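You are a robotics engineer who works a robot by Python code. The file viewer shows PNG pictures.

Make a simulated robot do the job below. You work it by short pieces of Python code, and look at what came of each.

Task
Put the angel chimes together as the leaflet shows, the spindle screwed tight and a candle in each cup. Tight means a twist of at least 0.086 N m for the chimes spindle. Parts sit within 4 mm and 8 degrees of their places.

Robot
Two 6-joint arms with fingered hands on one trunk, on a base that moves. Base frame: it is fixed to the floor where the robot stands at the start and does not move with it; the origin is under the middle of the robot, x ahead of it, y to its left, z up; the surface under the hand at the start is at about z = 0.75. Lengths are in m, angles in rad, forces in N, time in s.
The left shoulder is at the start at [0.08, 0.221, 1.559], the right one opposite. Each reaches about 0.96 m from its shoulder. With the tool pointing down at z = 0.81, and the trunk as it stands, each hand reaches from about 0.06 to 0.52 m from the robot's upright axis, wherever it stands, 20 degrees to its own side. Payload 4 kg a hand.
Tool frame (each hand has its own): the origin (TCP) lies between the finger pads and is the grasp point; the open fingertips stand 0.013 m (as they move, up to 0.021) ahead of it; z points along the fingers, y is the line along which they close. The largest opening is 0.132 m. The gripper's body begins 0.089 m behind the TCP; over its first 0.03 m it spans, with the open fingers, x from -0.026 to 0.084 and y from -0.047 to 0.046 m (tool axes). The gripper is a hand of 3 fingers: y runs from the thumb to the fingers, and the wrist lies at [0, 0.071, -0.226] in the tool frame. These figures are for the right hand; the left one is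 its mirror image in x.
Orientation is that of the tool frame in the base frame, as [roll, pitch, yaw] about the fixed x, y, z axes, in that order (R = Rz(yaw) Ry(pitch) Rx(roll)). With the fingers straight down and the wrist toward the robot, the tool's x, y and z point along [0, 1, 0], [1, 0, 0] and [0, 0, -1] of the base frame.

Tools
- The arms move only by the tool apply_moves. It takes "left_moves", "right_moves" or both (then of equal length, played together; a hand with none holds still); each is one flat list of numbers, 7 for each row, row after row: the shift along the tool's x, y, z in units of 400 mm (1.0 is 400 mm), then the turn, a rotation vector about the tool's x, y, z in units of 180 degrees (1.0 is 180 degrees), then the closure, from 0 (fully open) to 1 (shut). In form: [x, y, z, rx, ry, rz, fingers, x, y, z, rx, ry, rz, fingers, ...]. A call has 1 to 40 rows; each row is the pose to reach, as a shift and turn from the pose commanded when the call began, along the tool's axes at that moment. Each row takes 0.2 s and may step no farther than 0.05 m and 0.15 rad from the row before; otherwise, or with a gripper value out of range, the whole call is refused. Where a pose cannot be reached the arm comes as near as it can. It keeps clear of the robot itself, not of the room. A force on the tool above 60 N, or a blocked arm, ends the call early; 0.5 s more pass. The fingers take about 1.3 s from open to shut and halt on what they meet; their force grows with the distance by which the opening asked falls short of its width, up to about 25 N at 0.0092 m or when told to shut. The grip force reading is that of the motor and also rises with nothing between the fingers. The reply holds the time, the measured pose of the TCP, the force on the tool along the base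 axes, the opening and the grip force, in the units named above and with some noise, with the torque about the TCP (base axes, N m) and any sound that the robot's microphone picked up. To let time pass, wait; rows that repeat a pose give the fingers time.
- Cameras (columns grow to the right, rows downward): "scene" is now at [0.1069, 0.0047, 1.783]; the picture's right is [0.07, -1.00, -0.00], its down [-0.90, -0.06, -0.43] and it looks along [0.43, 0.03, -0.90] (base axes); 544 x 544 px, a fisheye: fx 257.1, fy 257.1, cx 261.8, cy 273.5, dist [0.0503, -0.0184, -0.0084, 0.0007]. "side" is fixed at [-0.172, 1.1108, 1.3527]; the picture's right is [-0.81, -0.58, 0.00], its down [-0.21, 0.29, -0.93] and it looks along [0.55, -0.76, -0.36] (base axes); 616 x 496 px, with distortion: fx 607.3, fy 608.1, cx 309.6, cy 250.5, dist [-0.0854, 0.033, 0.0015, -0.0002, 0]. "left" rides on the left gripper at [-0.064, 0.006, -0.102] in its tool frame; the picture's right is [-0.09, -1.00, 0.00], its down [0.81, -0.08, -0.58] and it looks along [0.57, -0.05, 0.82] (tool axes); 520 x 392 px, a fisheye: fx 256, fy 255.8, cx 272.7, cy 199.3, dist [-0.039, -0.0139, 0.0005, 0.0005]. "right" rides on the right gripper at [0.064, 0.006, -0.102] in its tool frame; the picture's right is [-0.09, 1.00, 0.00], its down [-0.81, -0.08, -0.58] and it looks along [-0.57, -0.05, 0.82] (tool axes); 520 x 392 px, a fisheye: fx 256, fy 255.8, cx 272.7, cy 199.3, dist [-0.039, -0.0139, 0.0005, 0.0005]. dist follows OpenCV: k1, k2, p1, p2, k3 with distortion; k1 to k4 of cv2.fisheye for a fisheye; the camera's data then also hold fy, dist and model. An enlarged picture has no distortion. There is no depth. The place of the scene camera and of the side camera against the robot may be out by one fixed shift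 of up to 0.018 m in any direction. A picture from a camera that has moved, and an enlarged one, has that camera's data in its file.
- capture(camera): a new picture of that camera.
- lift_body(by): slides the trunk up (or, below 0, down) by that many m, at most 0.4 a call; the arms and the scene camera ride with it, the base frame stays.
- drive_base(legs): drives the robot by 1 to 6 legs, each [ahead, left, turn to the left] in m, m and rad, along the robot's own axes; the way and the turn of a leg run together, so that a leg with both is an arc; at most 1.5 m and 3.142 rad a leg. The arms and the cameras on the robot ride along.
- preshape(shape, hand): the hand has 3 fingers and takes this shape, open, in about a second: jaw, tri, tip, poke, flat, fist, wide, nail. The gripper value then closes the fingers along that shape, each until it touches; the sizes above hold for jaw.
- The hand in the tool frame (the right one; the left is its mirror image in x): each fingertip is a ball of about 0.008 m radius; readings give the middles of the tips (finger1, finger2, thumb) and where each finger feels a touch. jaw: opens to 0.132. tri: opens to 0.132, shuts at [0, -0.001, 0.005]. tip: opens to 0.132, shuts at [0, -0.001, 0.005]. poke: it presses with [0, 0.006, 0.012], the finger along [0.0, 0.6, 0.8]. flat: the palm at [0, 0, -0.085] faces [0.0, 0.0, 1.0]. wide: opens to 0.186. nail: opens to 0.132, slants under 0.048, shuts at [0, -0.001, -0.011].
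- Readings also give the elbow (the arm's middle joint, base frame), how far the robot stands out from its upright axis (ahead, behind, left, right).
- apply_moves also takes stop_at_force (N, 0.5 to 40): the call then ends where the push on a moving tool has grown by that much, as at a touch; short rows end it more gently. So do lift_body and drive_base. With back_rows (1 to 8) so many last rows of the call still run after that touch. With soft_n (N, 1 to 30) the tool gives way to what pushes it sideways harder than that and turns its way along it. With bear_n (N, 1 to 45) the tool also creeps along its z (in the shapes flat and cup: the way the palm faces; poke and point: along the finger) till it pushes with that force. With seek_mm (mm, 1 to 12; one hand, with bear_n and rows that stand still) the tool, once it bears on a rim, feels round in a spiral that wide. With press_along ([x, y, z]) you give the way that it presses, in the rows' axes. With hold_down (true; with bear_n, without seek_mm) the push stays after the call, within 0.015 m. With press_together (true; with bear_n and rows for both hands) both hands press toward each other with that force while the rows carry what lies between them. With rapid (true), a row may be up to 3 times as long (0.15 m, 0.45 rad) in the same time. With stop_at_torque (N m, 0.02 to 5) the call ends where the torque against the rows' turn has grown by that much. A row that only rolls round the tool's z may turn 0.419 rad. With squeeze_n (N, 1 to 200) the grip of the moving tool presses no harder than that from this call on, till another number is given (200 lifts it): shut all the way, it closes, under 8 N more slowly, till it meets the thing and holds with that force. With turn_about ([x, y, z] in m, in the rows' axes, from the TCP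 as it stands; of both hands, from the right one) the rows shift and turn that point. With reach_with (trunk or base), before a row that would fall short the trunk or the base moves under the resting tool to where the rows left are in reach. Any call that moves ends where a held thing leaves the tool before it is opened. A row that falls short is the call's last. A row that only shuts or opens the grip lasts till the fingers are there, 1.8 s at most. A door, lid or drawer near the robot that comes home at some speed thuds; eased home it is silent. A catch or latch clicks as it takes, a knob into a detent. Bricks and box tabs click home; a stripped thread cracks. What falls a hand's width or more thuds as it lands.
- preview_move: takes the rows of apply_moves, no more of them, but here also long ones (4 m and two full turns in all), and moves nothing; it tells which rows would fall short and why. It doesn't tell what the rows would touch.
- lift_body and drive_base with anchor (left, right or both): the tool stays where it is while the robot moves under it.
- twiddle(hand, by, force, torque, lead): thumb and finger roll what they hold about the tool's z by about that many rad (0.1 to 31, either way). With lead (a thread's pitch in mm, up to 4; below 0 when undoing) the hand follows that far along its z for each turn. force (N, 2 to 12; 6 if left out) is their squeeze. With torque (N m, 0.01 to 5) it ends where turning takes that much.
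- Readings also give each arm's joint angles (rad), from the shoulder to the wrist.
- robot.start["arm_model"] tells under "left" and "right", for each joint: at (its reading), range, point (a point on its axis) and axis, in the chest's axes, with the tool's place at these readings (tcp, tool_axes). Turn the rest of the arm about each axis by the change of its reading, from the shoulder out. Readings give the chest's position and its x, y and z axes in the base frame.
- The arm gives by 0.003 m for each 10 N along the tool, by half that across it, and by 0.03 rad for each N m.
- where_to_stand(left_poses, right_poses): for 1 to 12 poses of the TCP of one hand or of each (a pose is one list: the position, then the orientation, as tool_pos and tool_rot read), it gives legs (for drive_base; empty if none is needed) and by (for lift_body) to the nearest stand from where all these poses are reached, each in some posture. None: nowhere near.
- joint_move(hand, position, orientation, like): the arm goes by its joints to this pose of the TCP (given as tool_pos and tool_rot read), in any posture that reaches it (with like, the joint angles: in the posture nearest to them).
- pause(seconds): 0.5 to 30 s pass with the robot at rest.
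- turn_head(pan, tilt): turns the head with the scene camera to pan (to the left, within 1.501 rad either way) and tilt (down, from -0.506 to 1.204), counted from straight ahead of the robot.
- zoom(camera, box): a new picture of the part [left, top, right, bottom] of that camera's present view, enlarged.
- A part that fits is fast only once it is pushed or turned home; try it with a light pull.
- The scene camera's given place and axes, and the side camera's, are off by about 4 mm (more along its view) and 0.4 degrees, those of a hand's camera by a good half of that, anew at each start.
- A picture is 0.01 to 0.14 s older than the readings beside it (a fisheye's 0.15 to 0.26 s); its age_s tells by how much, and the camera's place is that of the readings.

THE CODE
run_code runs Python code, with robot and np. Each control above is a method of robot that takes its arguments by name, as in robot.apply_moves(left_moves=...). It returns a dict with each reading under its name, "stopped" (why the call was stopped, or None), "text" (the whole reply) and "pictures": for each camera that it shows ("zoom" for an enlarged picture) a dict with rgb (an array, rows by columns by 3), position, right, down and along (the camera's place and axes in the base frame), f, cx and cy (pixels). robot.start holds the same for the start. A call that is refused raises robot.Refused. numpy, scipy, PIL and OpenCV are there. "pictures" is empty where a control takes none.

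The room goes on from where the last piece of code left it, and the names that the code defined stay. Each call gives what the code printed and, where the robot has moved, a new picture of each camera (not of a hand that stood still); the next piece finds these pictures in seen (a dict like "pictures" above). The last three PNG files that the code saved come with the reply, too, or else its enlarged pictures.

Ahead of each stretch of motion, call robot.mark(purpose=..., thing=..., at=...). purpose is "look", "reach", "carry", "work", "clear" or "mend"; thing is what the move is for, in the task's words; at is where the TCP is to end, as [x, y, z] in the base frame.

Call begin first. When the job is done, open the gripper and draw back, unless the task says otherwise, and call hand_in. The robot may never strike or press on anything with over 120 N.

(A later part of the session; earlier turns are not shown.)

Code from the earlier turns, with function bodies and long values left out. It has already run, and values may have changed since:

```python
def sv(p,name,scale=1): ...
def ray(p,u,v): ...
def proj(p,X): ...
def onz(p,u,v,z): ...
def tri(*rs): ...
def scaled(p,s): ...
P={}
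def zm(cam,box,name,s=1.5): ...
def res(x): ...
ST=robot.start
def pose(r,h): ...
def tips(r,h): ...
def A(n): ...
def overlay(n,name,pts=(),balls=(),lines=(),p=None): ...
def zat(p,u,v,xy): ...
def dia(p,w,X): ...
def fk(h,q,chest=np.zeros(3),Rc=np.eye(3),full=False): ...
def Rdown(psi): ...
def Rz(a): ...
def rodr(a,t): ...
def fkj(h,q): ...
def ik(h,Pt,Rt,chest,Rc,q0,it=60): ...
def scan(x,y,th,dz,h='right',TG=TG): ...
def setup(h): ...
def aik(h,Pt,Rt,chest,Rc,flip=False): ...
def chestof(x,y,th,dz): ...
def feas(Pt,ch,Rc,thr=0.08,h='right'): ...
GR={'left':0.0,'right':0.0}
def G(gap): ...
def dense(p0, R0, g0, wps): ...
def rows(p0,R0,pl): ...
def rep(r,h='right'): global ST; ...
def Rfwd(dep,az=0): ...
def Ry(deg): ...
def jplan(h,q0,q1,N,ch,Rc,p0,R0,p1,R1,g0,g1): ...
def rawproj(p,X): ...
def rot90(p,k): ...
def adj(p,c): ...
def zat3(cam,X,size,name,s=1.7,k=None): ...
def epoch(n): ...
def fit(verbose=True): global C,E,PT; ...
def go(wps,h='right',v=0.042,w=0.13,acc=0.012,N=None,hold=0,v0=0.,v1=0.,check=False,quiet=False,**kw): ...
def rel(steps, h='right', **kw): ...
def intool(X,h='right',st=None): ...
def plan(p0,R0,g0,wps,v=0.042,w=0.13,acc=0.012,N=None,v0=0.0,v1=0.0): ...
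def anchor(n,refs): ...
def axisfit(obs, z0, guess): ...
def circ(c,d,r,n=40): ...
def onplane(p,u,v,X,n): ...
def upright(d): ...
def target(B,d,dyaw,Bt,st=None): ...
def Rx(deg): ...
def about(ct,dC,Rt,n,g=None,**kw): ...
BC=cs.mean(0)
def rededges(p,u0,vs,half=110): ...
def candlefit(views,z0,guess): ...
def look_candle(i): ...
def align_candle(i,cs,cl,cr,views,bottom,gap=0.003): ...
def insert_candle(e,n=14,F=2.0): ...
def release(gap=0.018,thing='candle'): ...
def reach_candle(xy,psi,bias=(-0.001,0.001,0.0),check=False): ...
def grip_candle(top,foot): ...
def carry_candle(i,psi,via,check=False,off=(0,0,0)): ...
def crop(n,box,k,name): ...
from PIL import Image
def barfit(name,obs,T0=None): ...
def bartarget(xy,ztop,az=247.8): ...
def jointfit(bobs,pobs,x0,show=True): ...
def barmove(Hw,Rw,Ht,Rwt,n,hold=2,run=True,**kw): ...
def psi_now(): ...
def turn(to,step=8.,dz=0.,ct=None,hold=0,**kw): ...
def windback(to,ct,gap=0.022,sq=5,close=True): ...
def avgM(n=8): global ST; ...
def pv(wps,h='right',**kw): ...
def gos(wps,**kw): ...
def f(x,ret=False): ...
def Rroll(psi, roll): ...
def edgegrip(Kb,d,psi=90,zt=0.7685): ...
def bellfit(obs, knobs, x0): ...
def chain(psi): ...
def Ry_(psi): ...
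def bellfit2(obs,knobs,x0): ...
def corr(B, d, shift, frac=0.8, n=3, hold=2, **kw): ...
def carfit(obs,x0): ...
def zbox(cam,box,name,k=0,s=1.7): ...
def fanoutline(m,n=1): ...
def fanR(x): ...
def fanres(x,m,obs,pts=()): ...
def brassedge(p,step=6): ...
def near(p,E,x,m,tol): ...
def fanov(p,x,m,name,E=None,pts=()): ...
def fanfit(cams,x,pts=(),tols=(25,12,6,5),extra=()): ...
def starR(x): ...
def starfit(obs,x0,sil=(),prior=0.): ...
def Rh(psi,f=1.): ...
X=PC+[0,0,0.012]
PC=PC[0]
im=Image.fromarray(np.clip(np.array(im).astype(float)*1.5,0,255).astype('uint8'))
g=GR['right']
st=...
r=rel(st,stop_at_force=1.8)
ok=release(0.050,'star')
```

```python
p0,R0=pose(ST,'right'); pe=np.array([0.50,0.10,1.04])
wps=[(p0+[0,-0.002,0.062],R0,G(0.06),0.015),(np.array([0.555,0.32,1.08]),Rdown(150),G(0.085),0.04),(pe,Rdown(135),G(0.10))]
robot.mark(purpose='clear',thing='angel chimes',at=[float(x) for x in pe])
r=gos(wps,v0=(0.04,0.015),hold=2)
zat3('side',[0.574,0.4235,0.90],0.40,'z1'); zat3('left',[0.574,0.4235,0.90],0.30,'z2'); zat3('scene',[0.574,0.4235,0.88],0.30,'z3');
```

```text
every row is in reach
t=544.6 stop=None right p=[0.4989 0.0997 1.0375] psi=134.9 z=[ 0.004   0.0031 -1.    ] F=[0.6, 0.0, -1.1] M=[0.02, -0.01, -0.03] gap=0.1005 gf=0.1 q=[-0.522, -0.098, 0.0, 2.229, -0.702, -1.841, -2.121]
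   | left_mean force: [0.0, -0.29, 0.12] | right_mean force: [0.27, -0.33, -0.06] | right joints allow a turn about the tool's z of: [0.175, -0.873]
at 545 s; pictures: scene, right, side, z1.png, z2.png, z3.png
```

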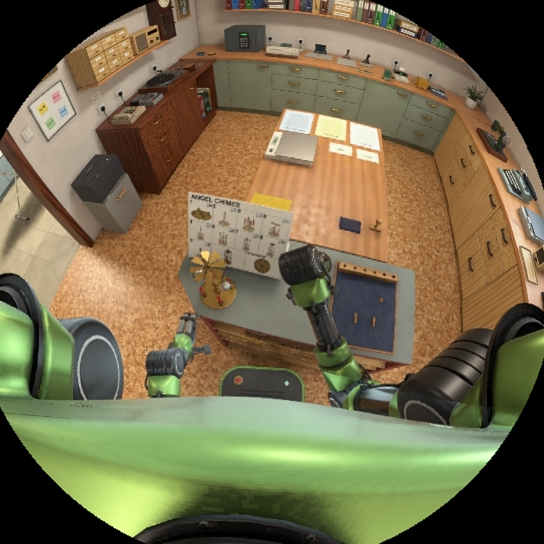

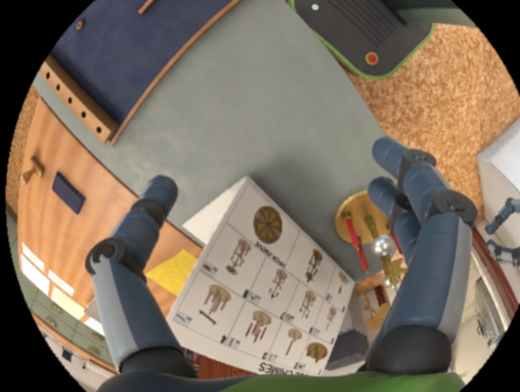

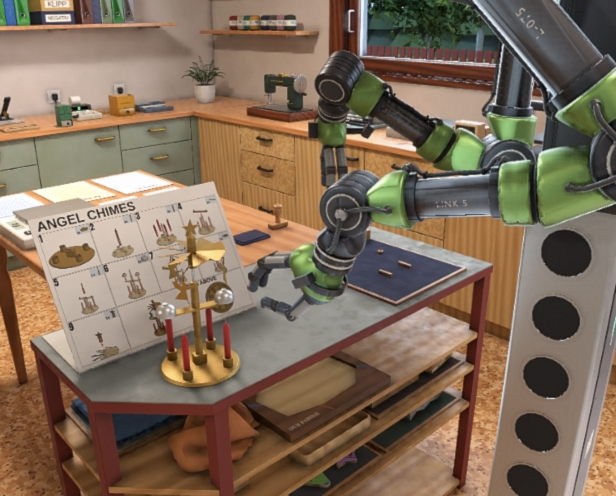

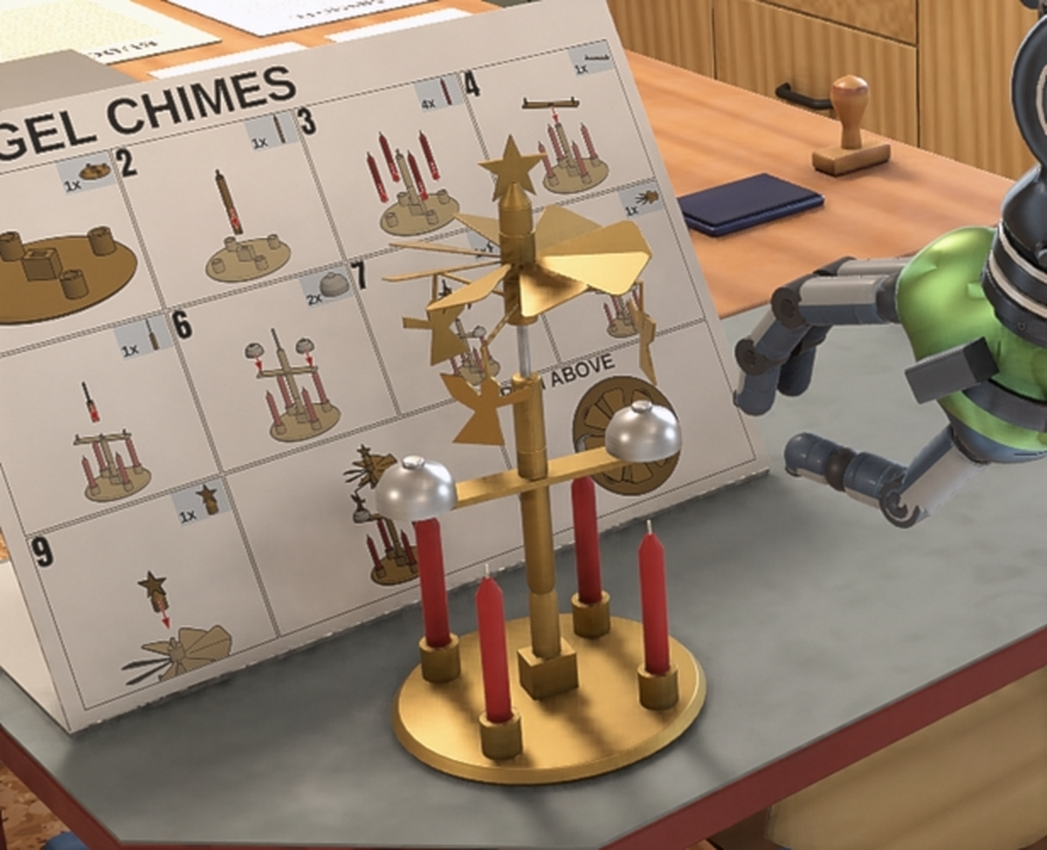

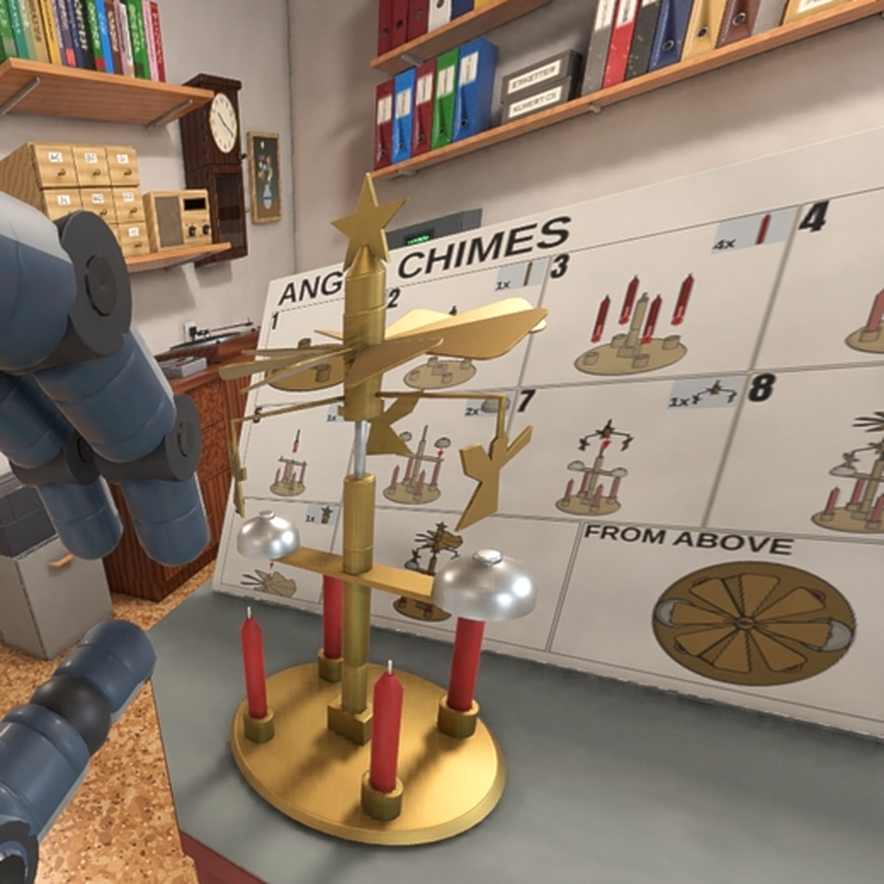

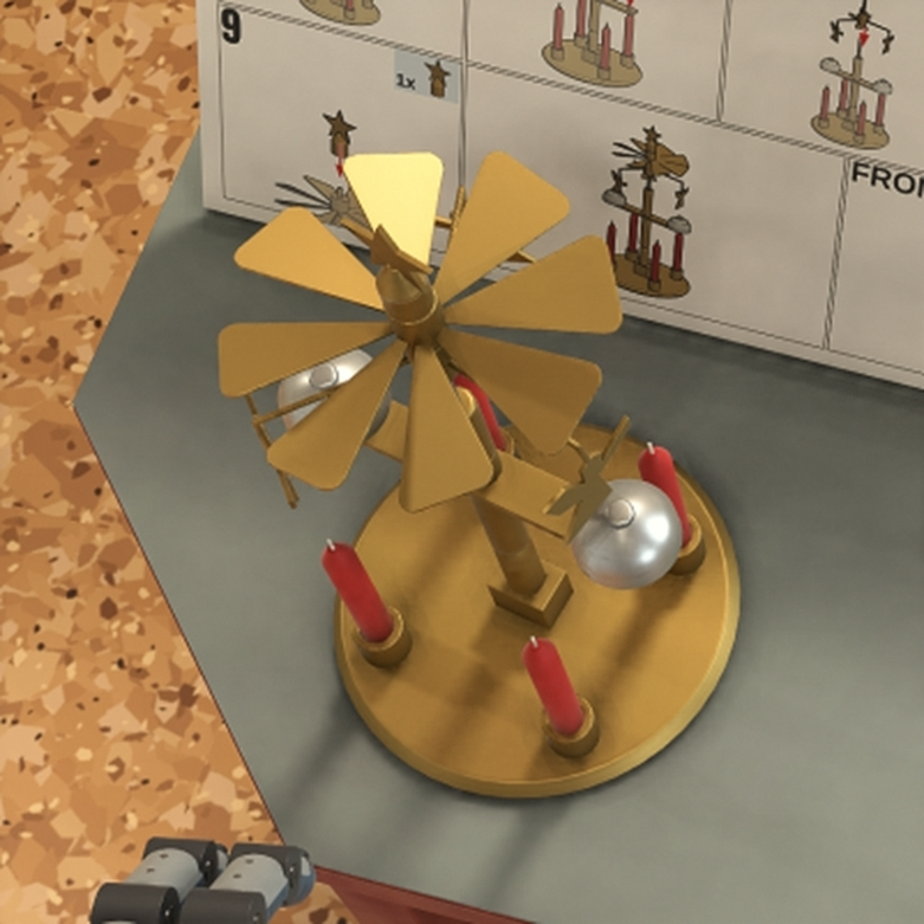

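```python
zat3('side',[0.574,0.4235,0.82],0.19,'y1'); zat3('left',[0.574,0.4235,0.825],0.17,'y2'); zat3('side',[0.574,0.4235,0.96],0.21,'y3')
z1=A('z1'); z2=A('z2'); z3=A('z3')
for nm,a,b in (('star tip',(511,135),(369,174)),('bell near',(641,404),(487,554)),('bell far',(414,460),(267,513)),('wick a',(487,565),(249,607)),('wick b',(650,520),(390,660))):
    X_,e=tri(ray(z1,*a),ray(z2,*b)); print(nm,np.round(X_,4),e,'from base centre',np.round((X_[:2]-BC[:2])*1000,1))
```

```text
star tip [0.5719 0.4229 1.0419] [np.float64(0.0), np.float64(0.0)] from base centre [-1.9 -0.4]
bell near [0.5513 0.3721 0.8971] [np.float64(0.1), np.float64(0.1)] from base centre [-22.4 -51.1]
bell far [0.5942 0.476  0.8966] [np.float64(0.4), np.float64(0.4)] from base centre [20.5 52.7]
wick a [0.5515 0.4756 0.8564] [np.float64(0.7), np.float64(0.7)] from base centre [-22.3  52.4]
wick b [0.5205 0.4018 0.8573] [np.float64(0.5), np.float64(0.5)] from base centre [-53.2 -21.4]
at 545 s; pictures: y1.png, y2.png, y3.png
```

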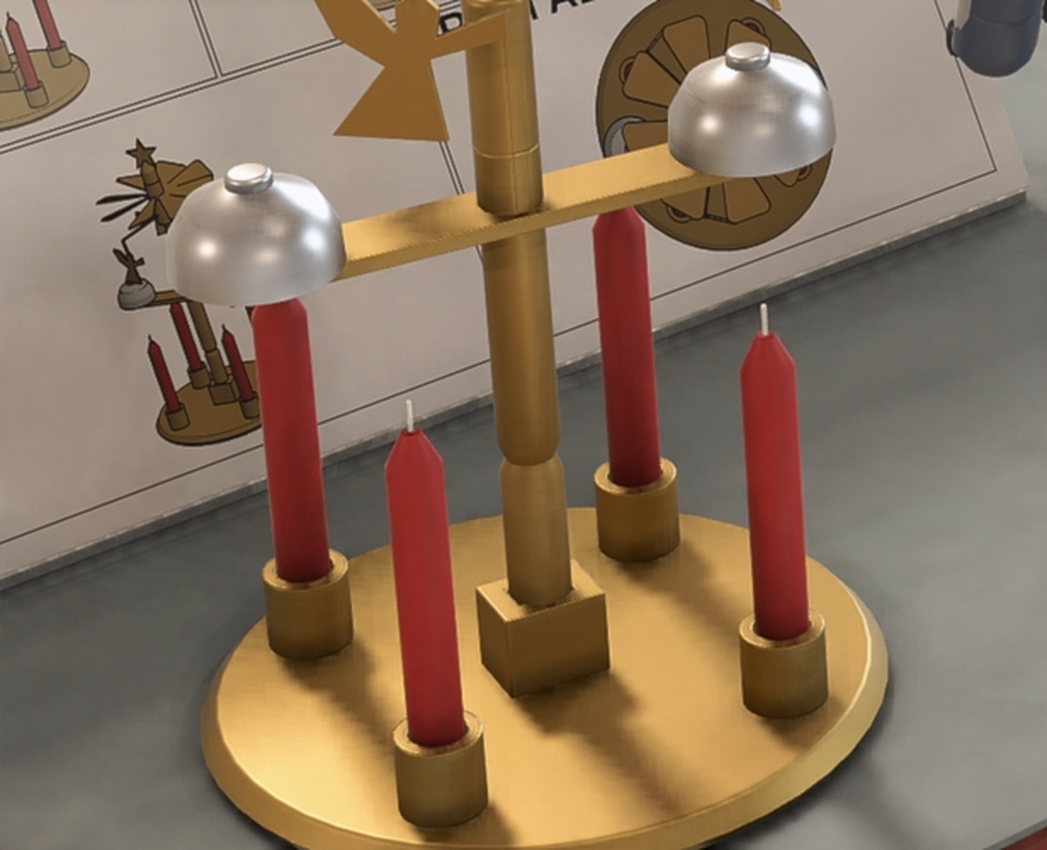

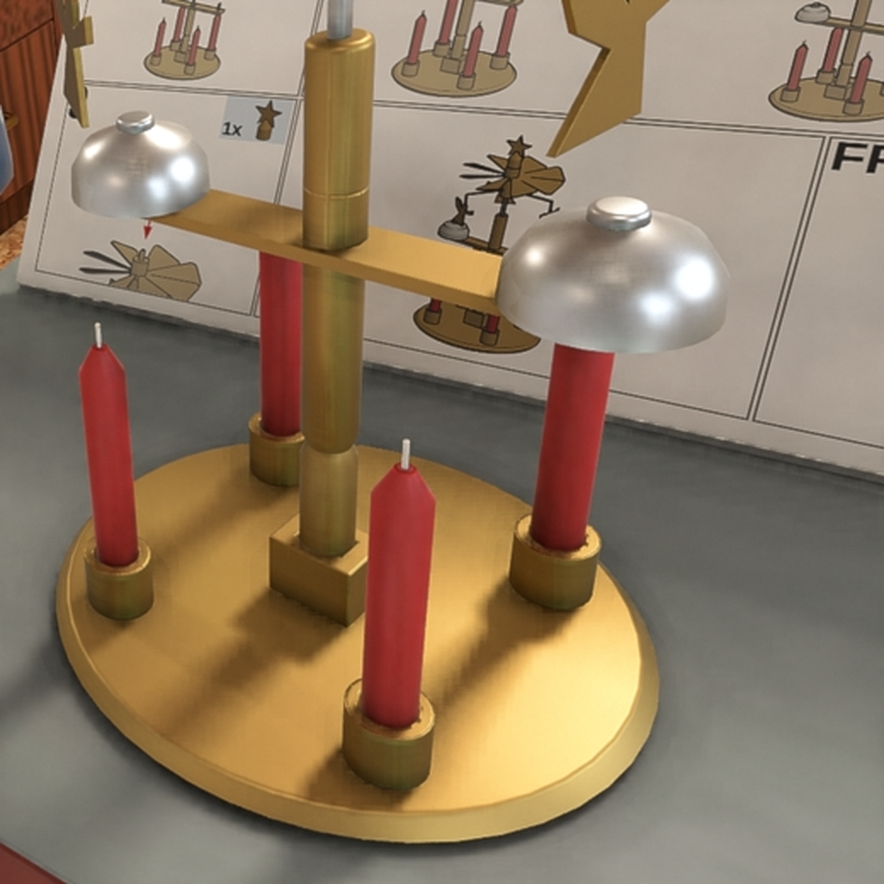

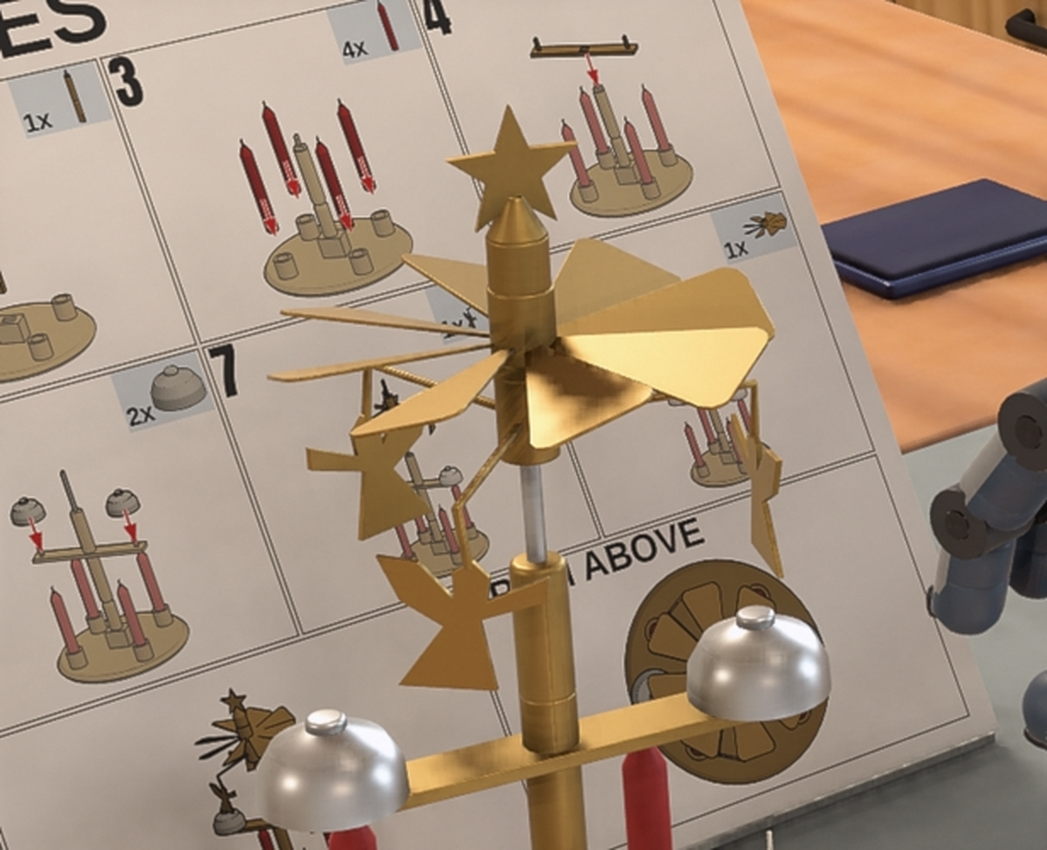

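```python
pl_,Rl=pose(ST,'left'); print(GR); pe=pl_+[-0.05,0,0.01]
t=pv([(pe,Rl,G(0.10))],h='left'); print(t)
if 'every row is in reach' in t:
    robot.mark(purpose='clear',thing='angel chimes',at=[float(x) for x in pe])
    r=go([(pe,Rl,G(0.10))],h='left',hold=2)
zat3('side',[0.574,0.4235,0.90],0.40,'z1');
```

```text
{'left': 0.9, 'right': np.float64(0.24242424242424243)}
left hand would fall short: row 4, 5, 6, 7, 8 (row 4: the arm would meet the robot's body; short by 0.011 m and 0.0 rad; another posture of the arm reaches the last pose; with reach_with the robot looks for a place from which the rows are in reach)
at 545 s; pictures: scene, side, z1.png
```

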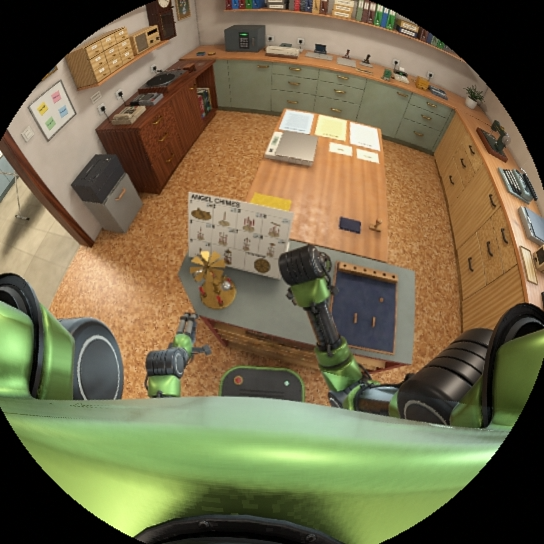

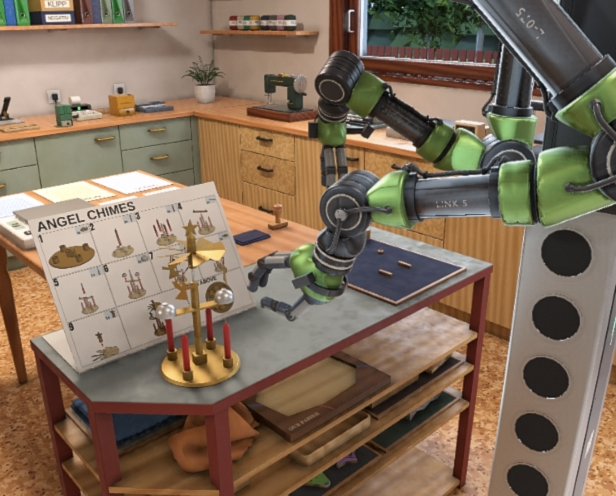

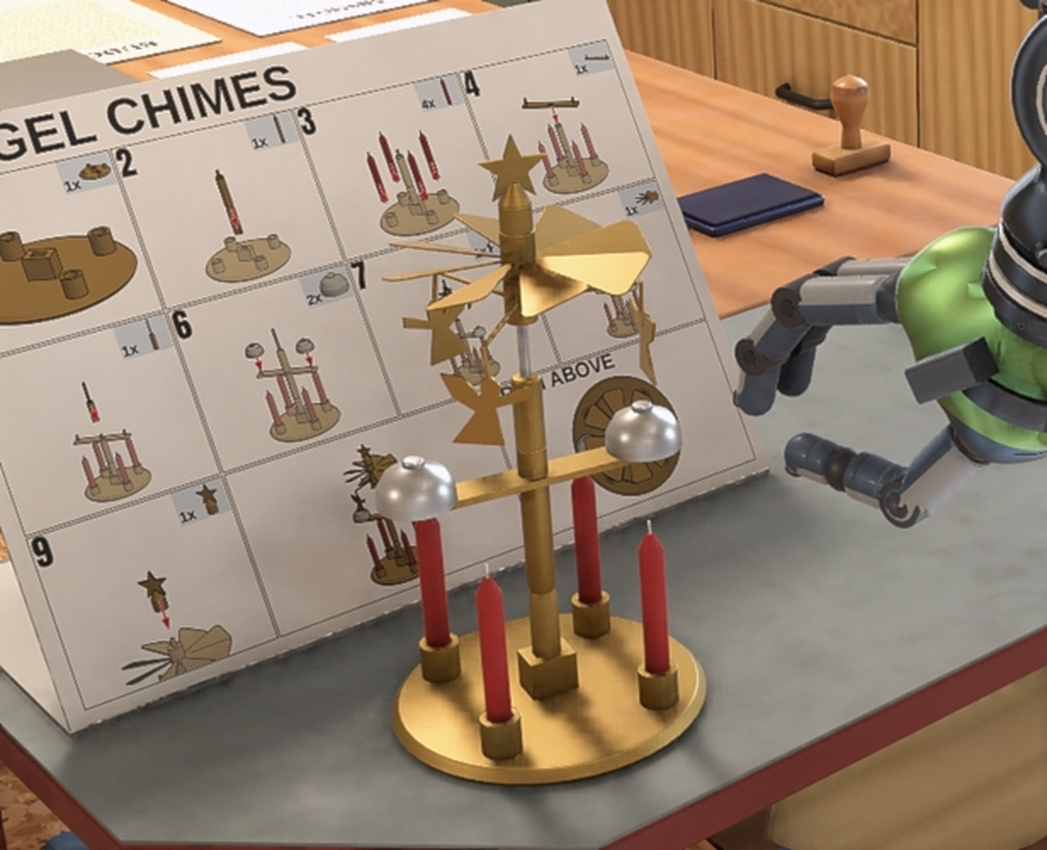

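```python
for d in ([-0.03,0.04,0.0],[-0.015,0.03,0.0],[0,0,0]):
    pe=pl_+d; t=pv([(pe,Rl,G(0.09))],h='left'); print(d,t[:90])
    if 'every row is in reach' in t:
        robot.mark(purpose='clear',thing='angel chimes',at=[float(x) for x in pe])
        r=go([(pe,Rl,G(0.09))],h='left',hold=2); break
zat3('side',[0.574,0.4235,0.90],0.40,'z1');
```

```text
[-0.03, 0.04, 0.0] left hand would fall short: row 2, 3, 4, 5, 6, 7 (row 2: the arm would meet the robot's bo
[-0.015, 0.03, 0.0] left hand would fall short: row 3, 4, 5, 6, 7 (row 3: the arm would meet the robot's body;
[0, 0, 0] every row is in reach
t=549.2 stop=None left p=[0.3924 0.4441 0.9602] psi=0.2 z=[ 0.8667  0.0028 -0.4988] F=[-0.7, -0.4, 0.1] M=[0.05, -0.03, -0.02] gap=0.0917 gf=0.1 q=[0.164, -0.918, 0.0, 2.309, 0.066, -1.044, -0.188]
   | left_mean force: [0.0, 0.2, -0.04] | right_mean force: [0.06, 0.0, 0.05] | left joints allow a turn about the tool's z of: [2.094, 0.0]
at 549 s; pictures: scene, left, side, z1.png
```

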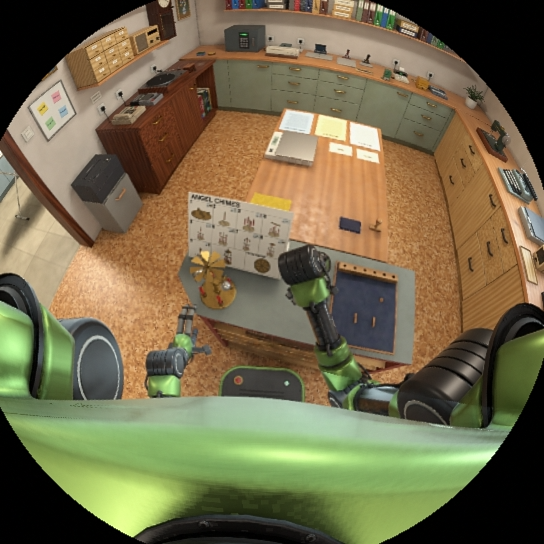

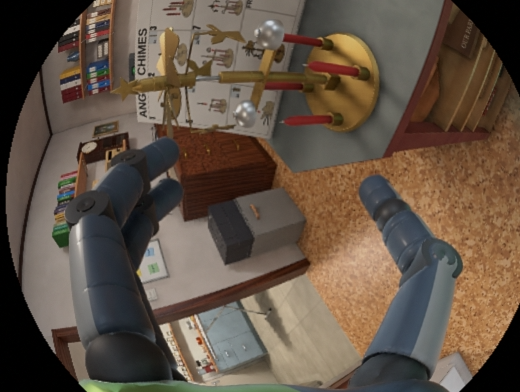

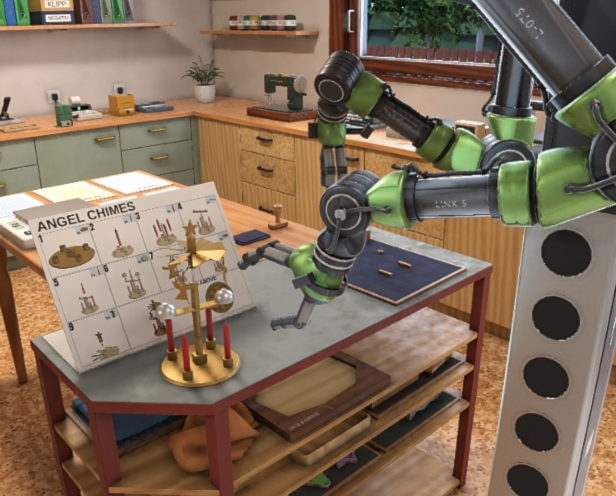

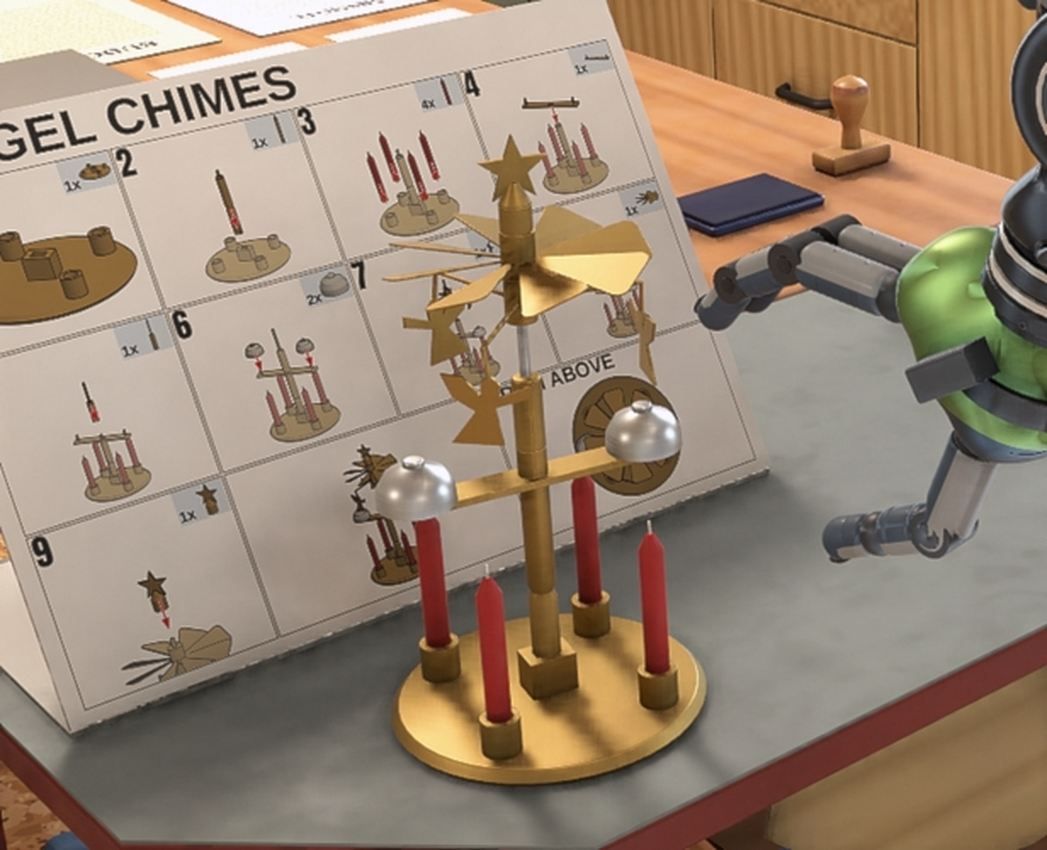

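Request:
hand_in()

```text
Handed in.
```

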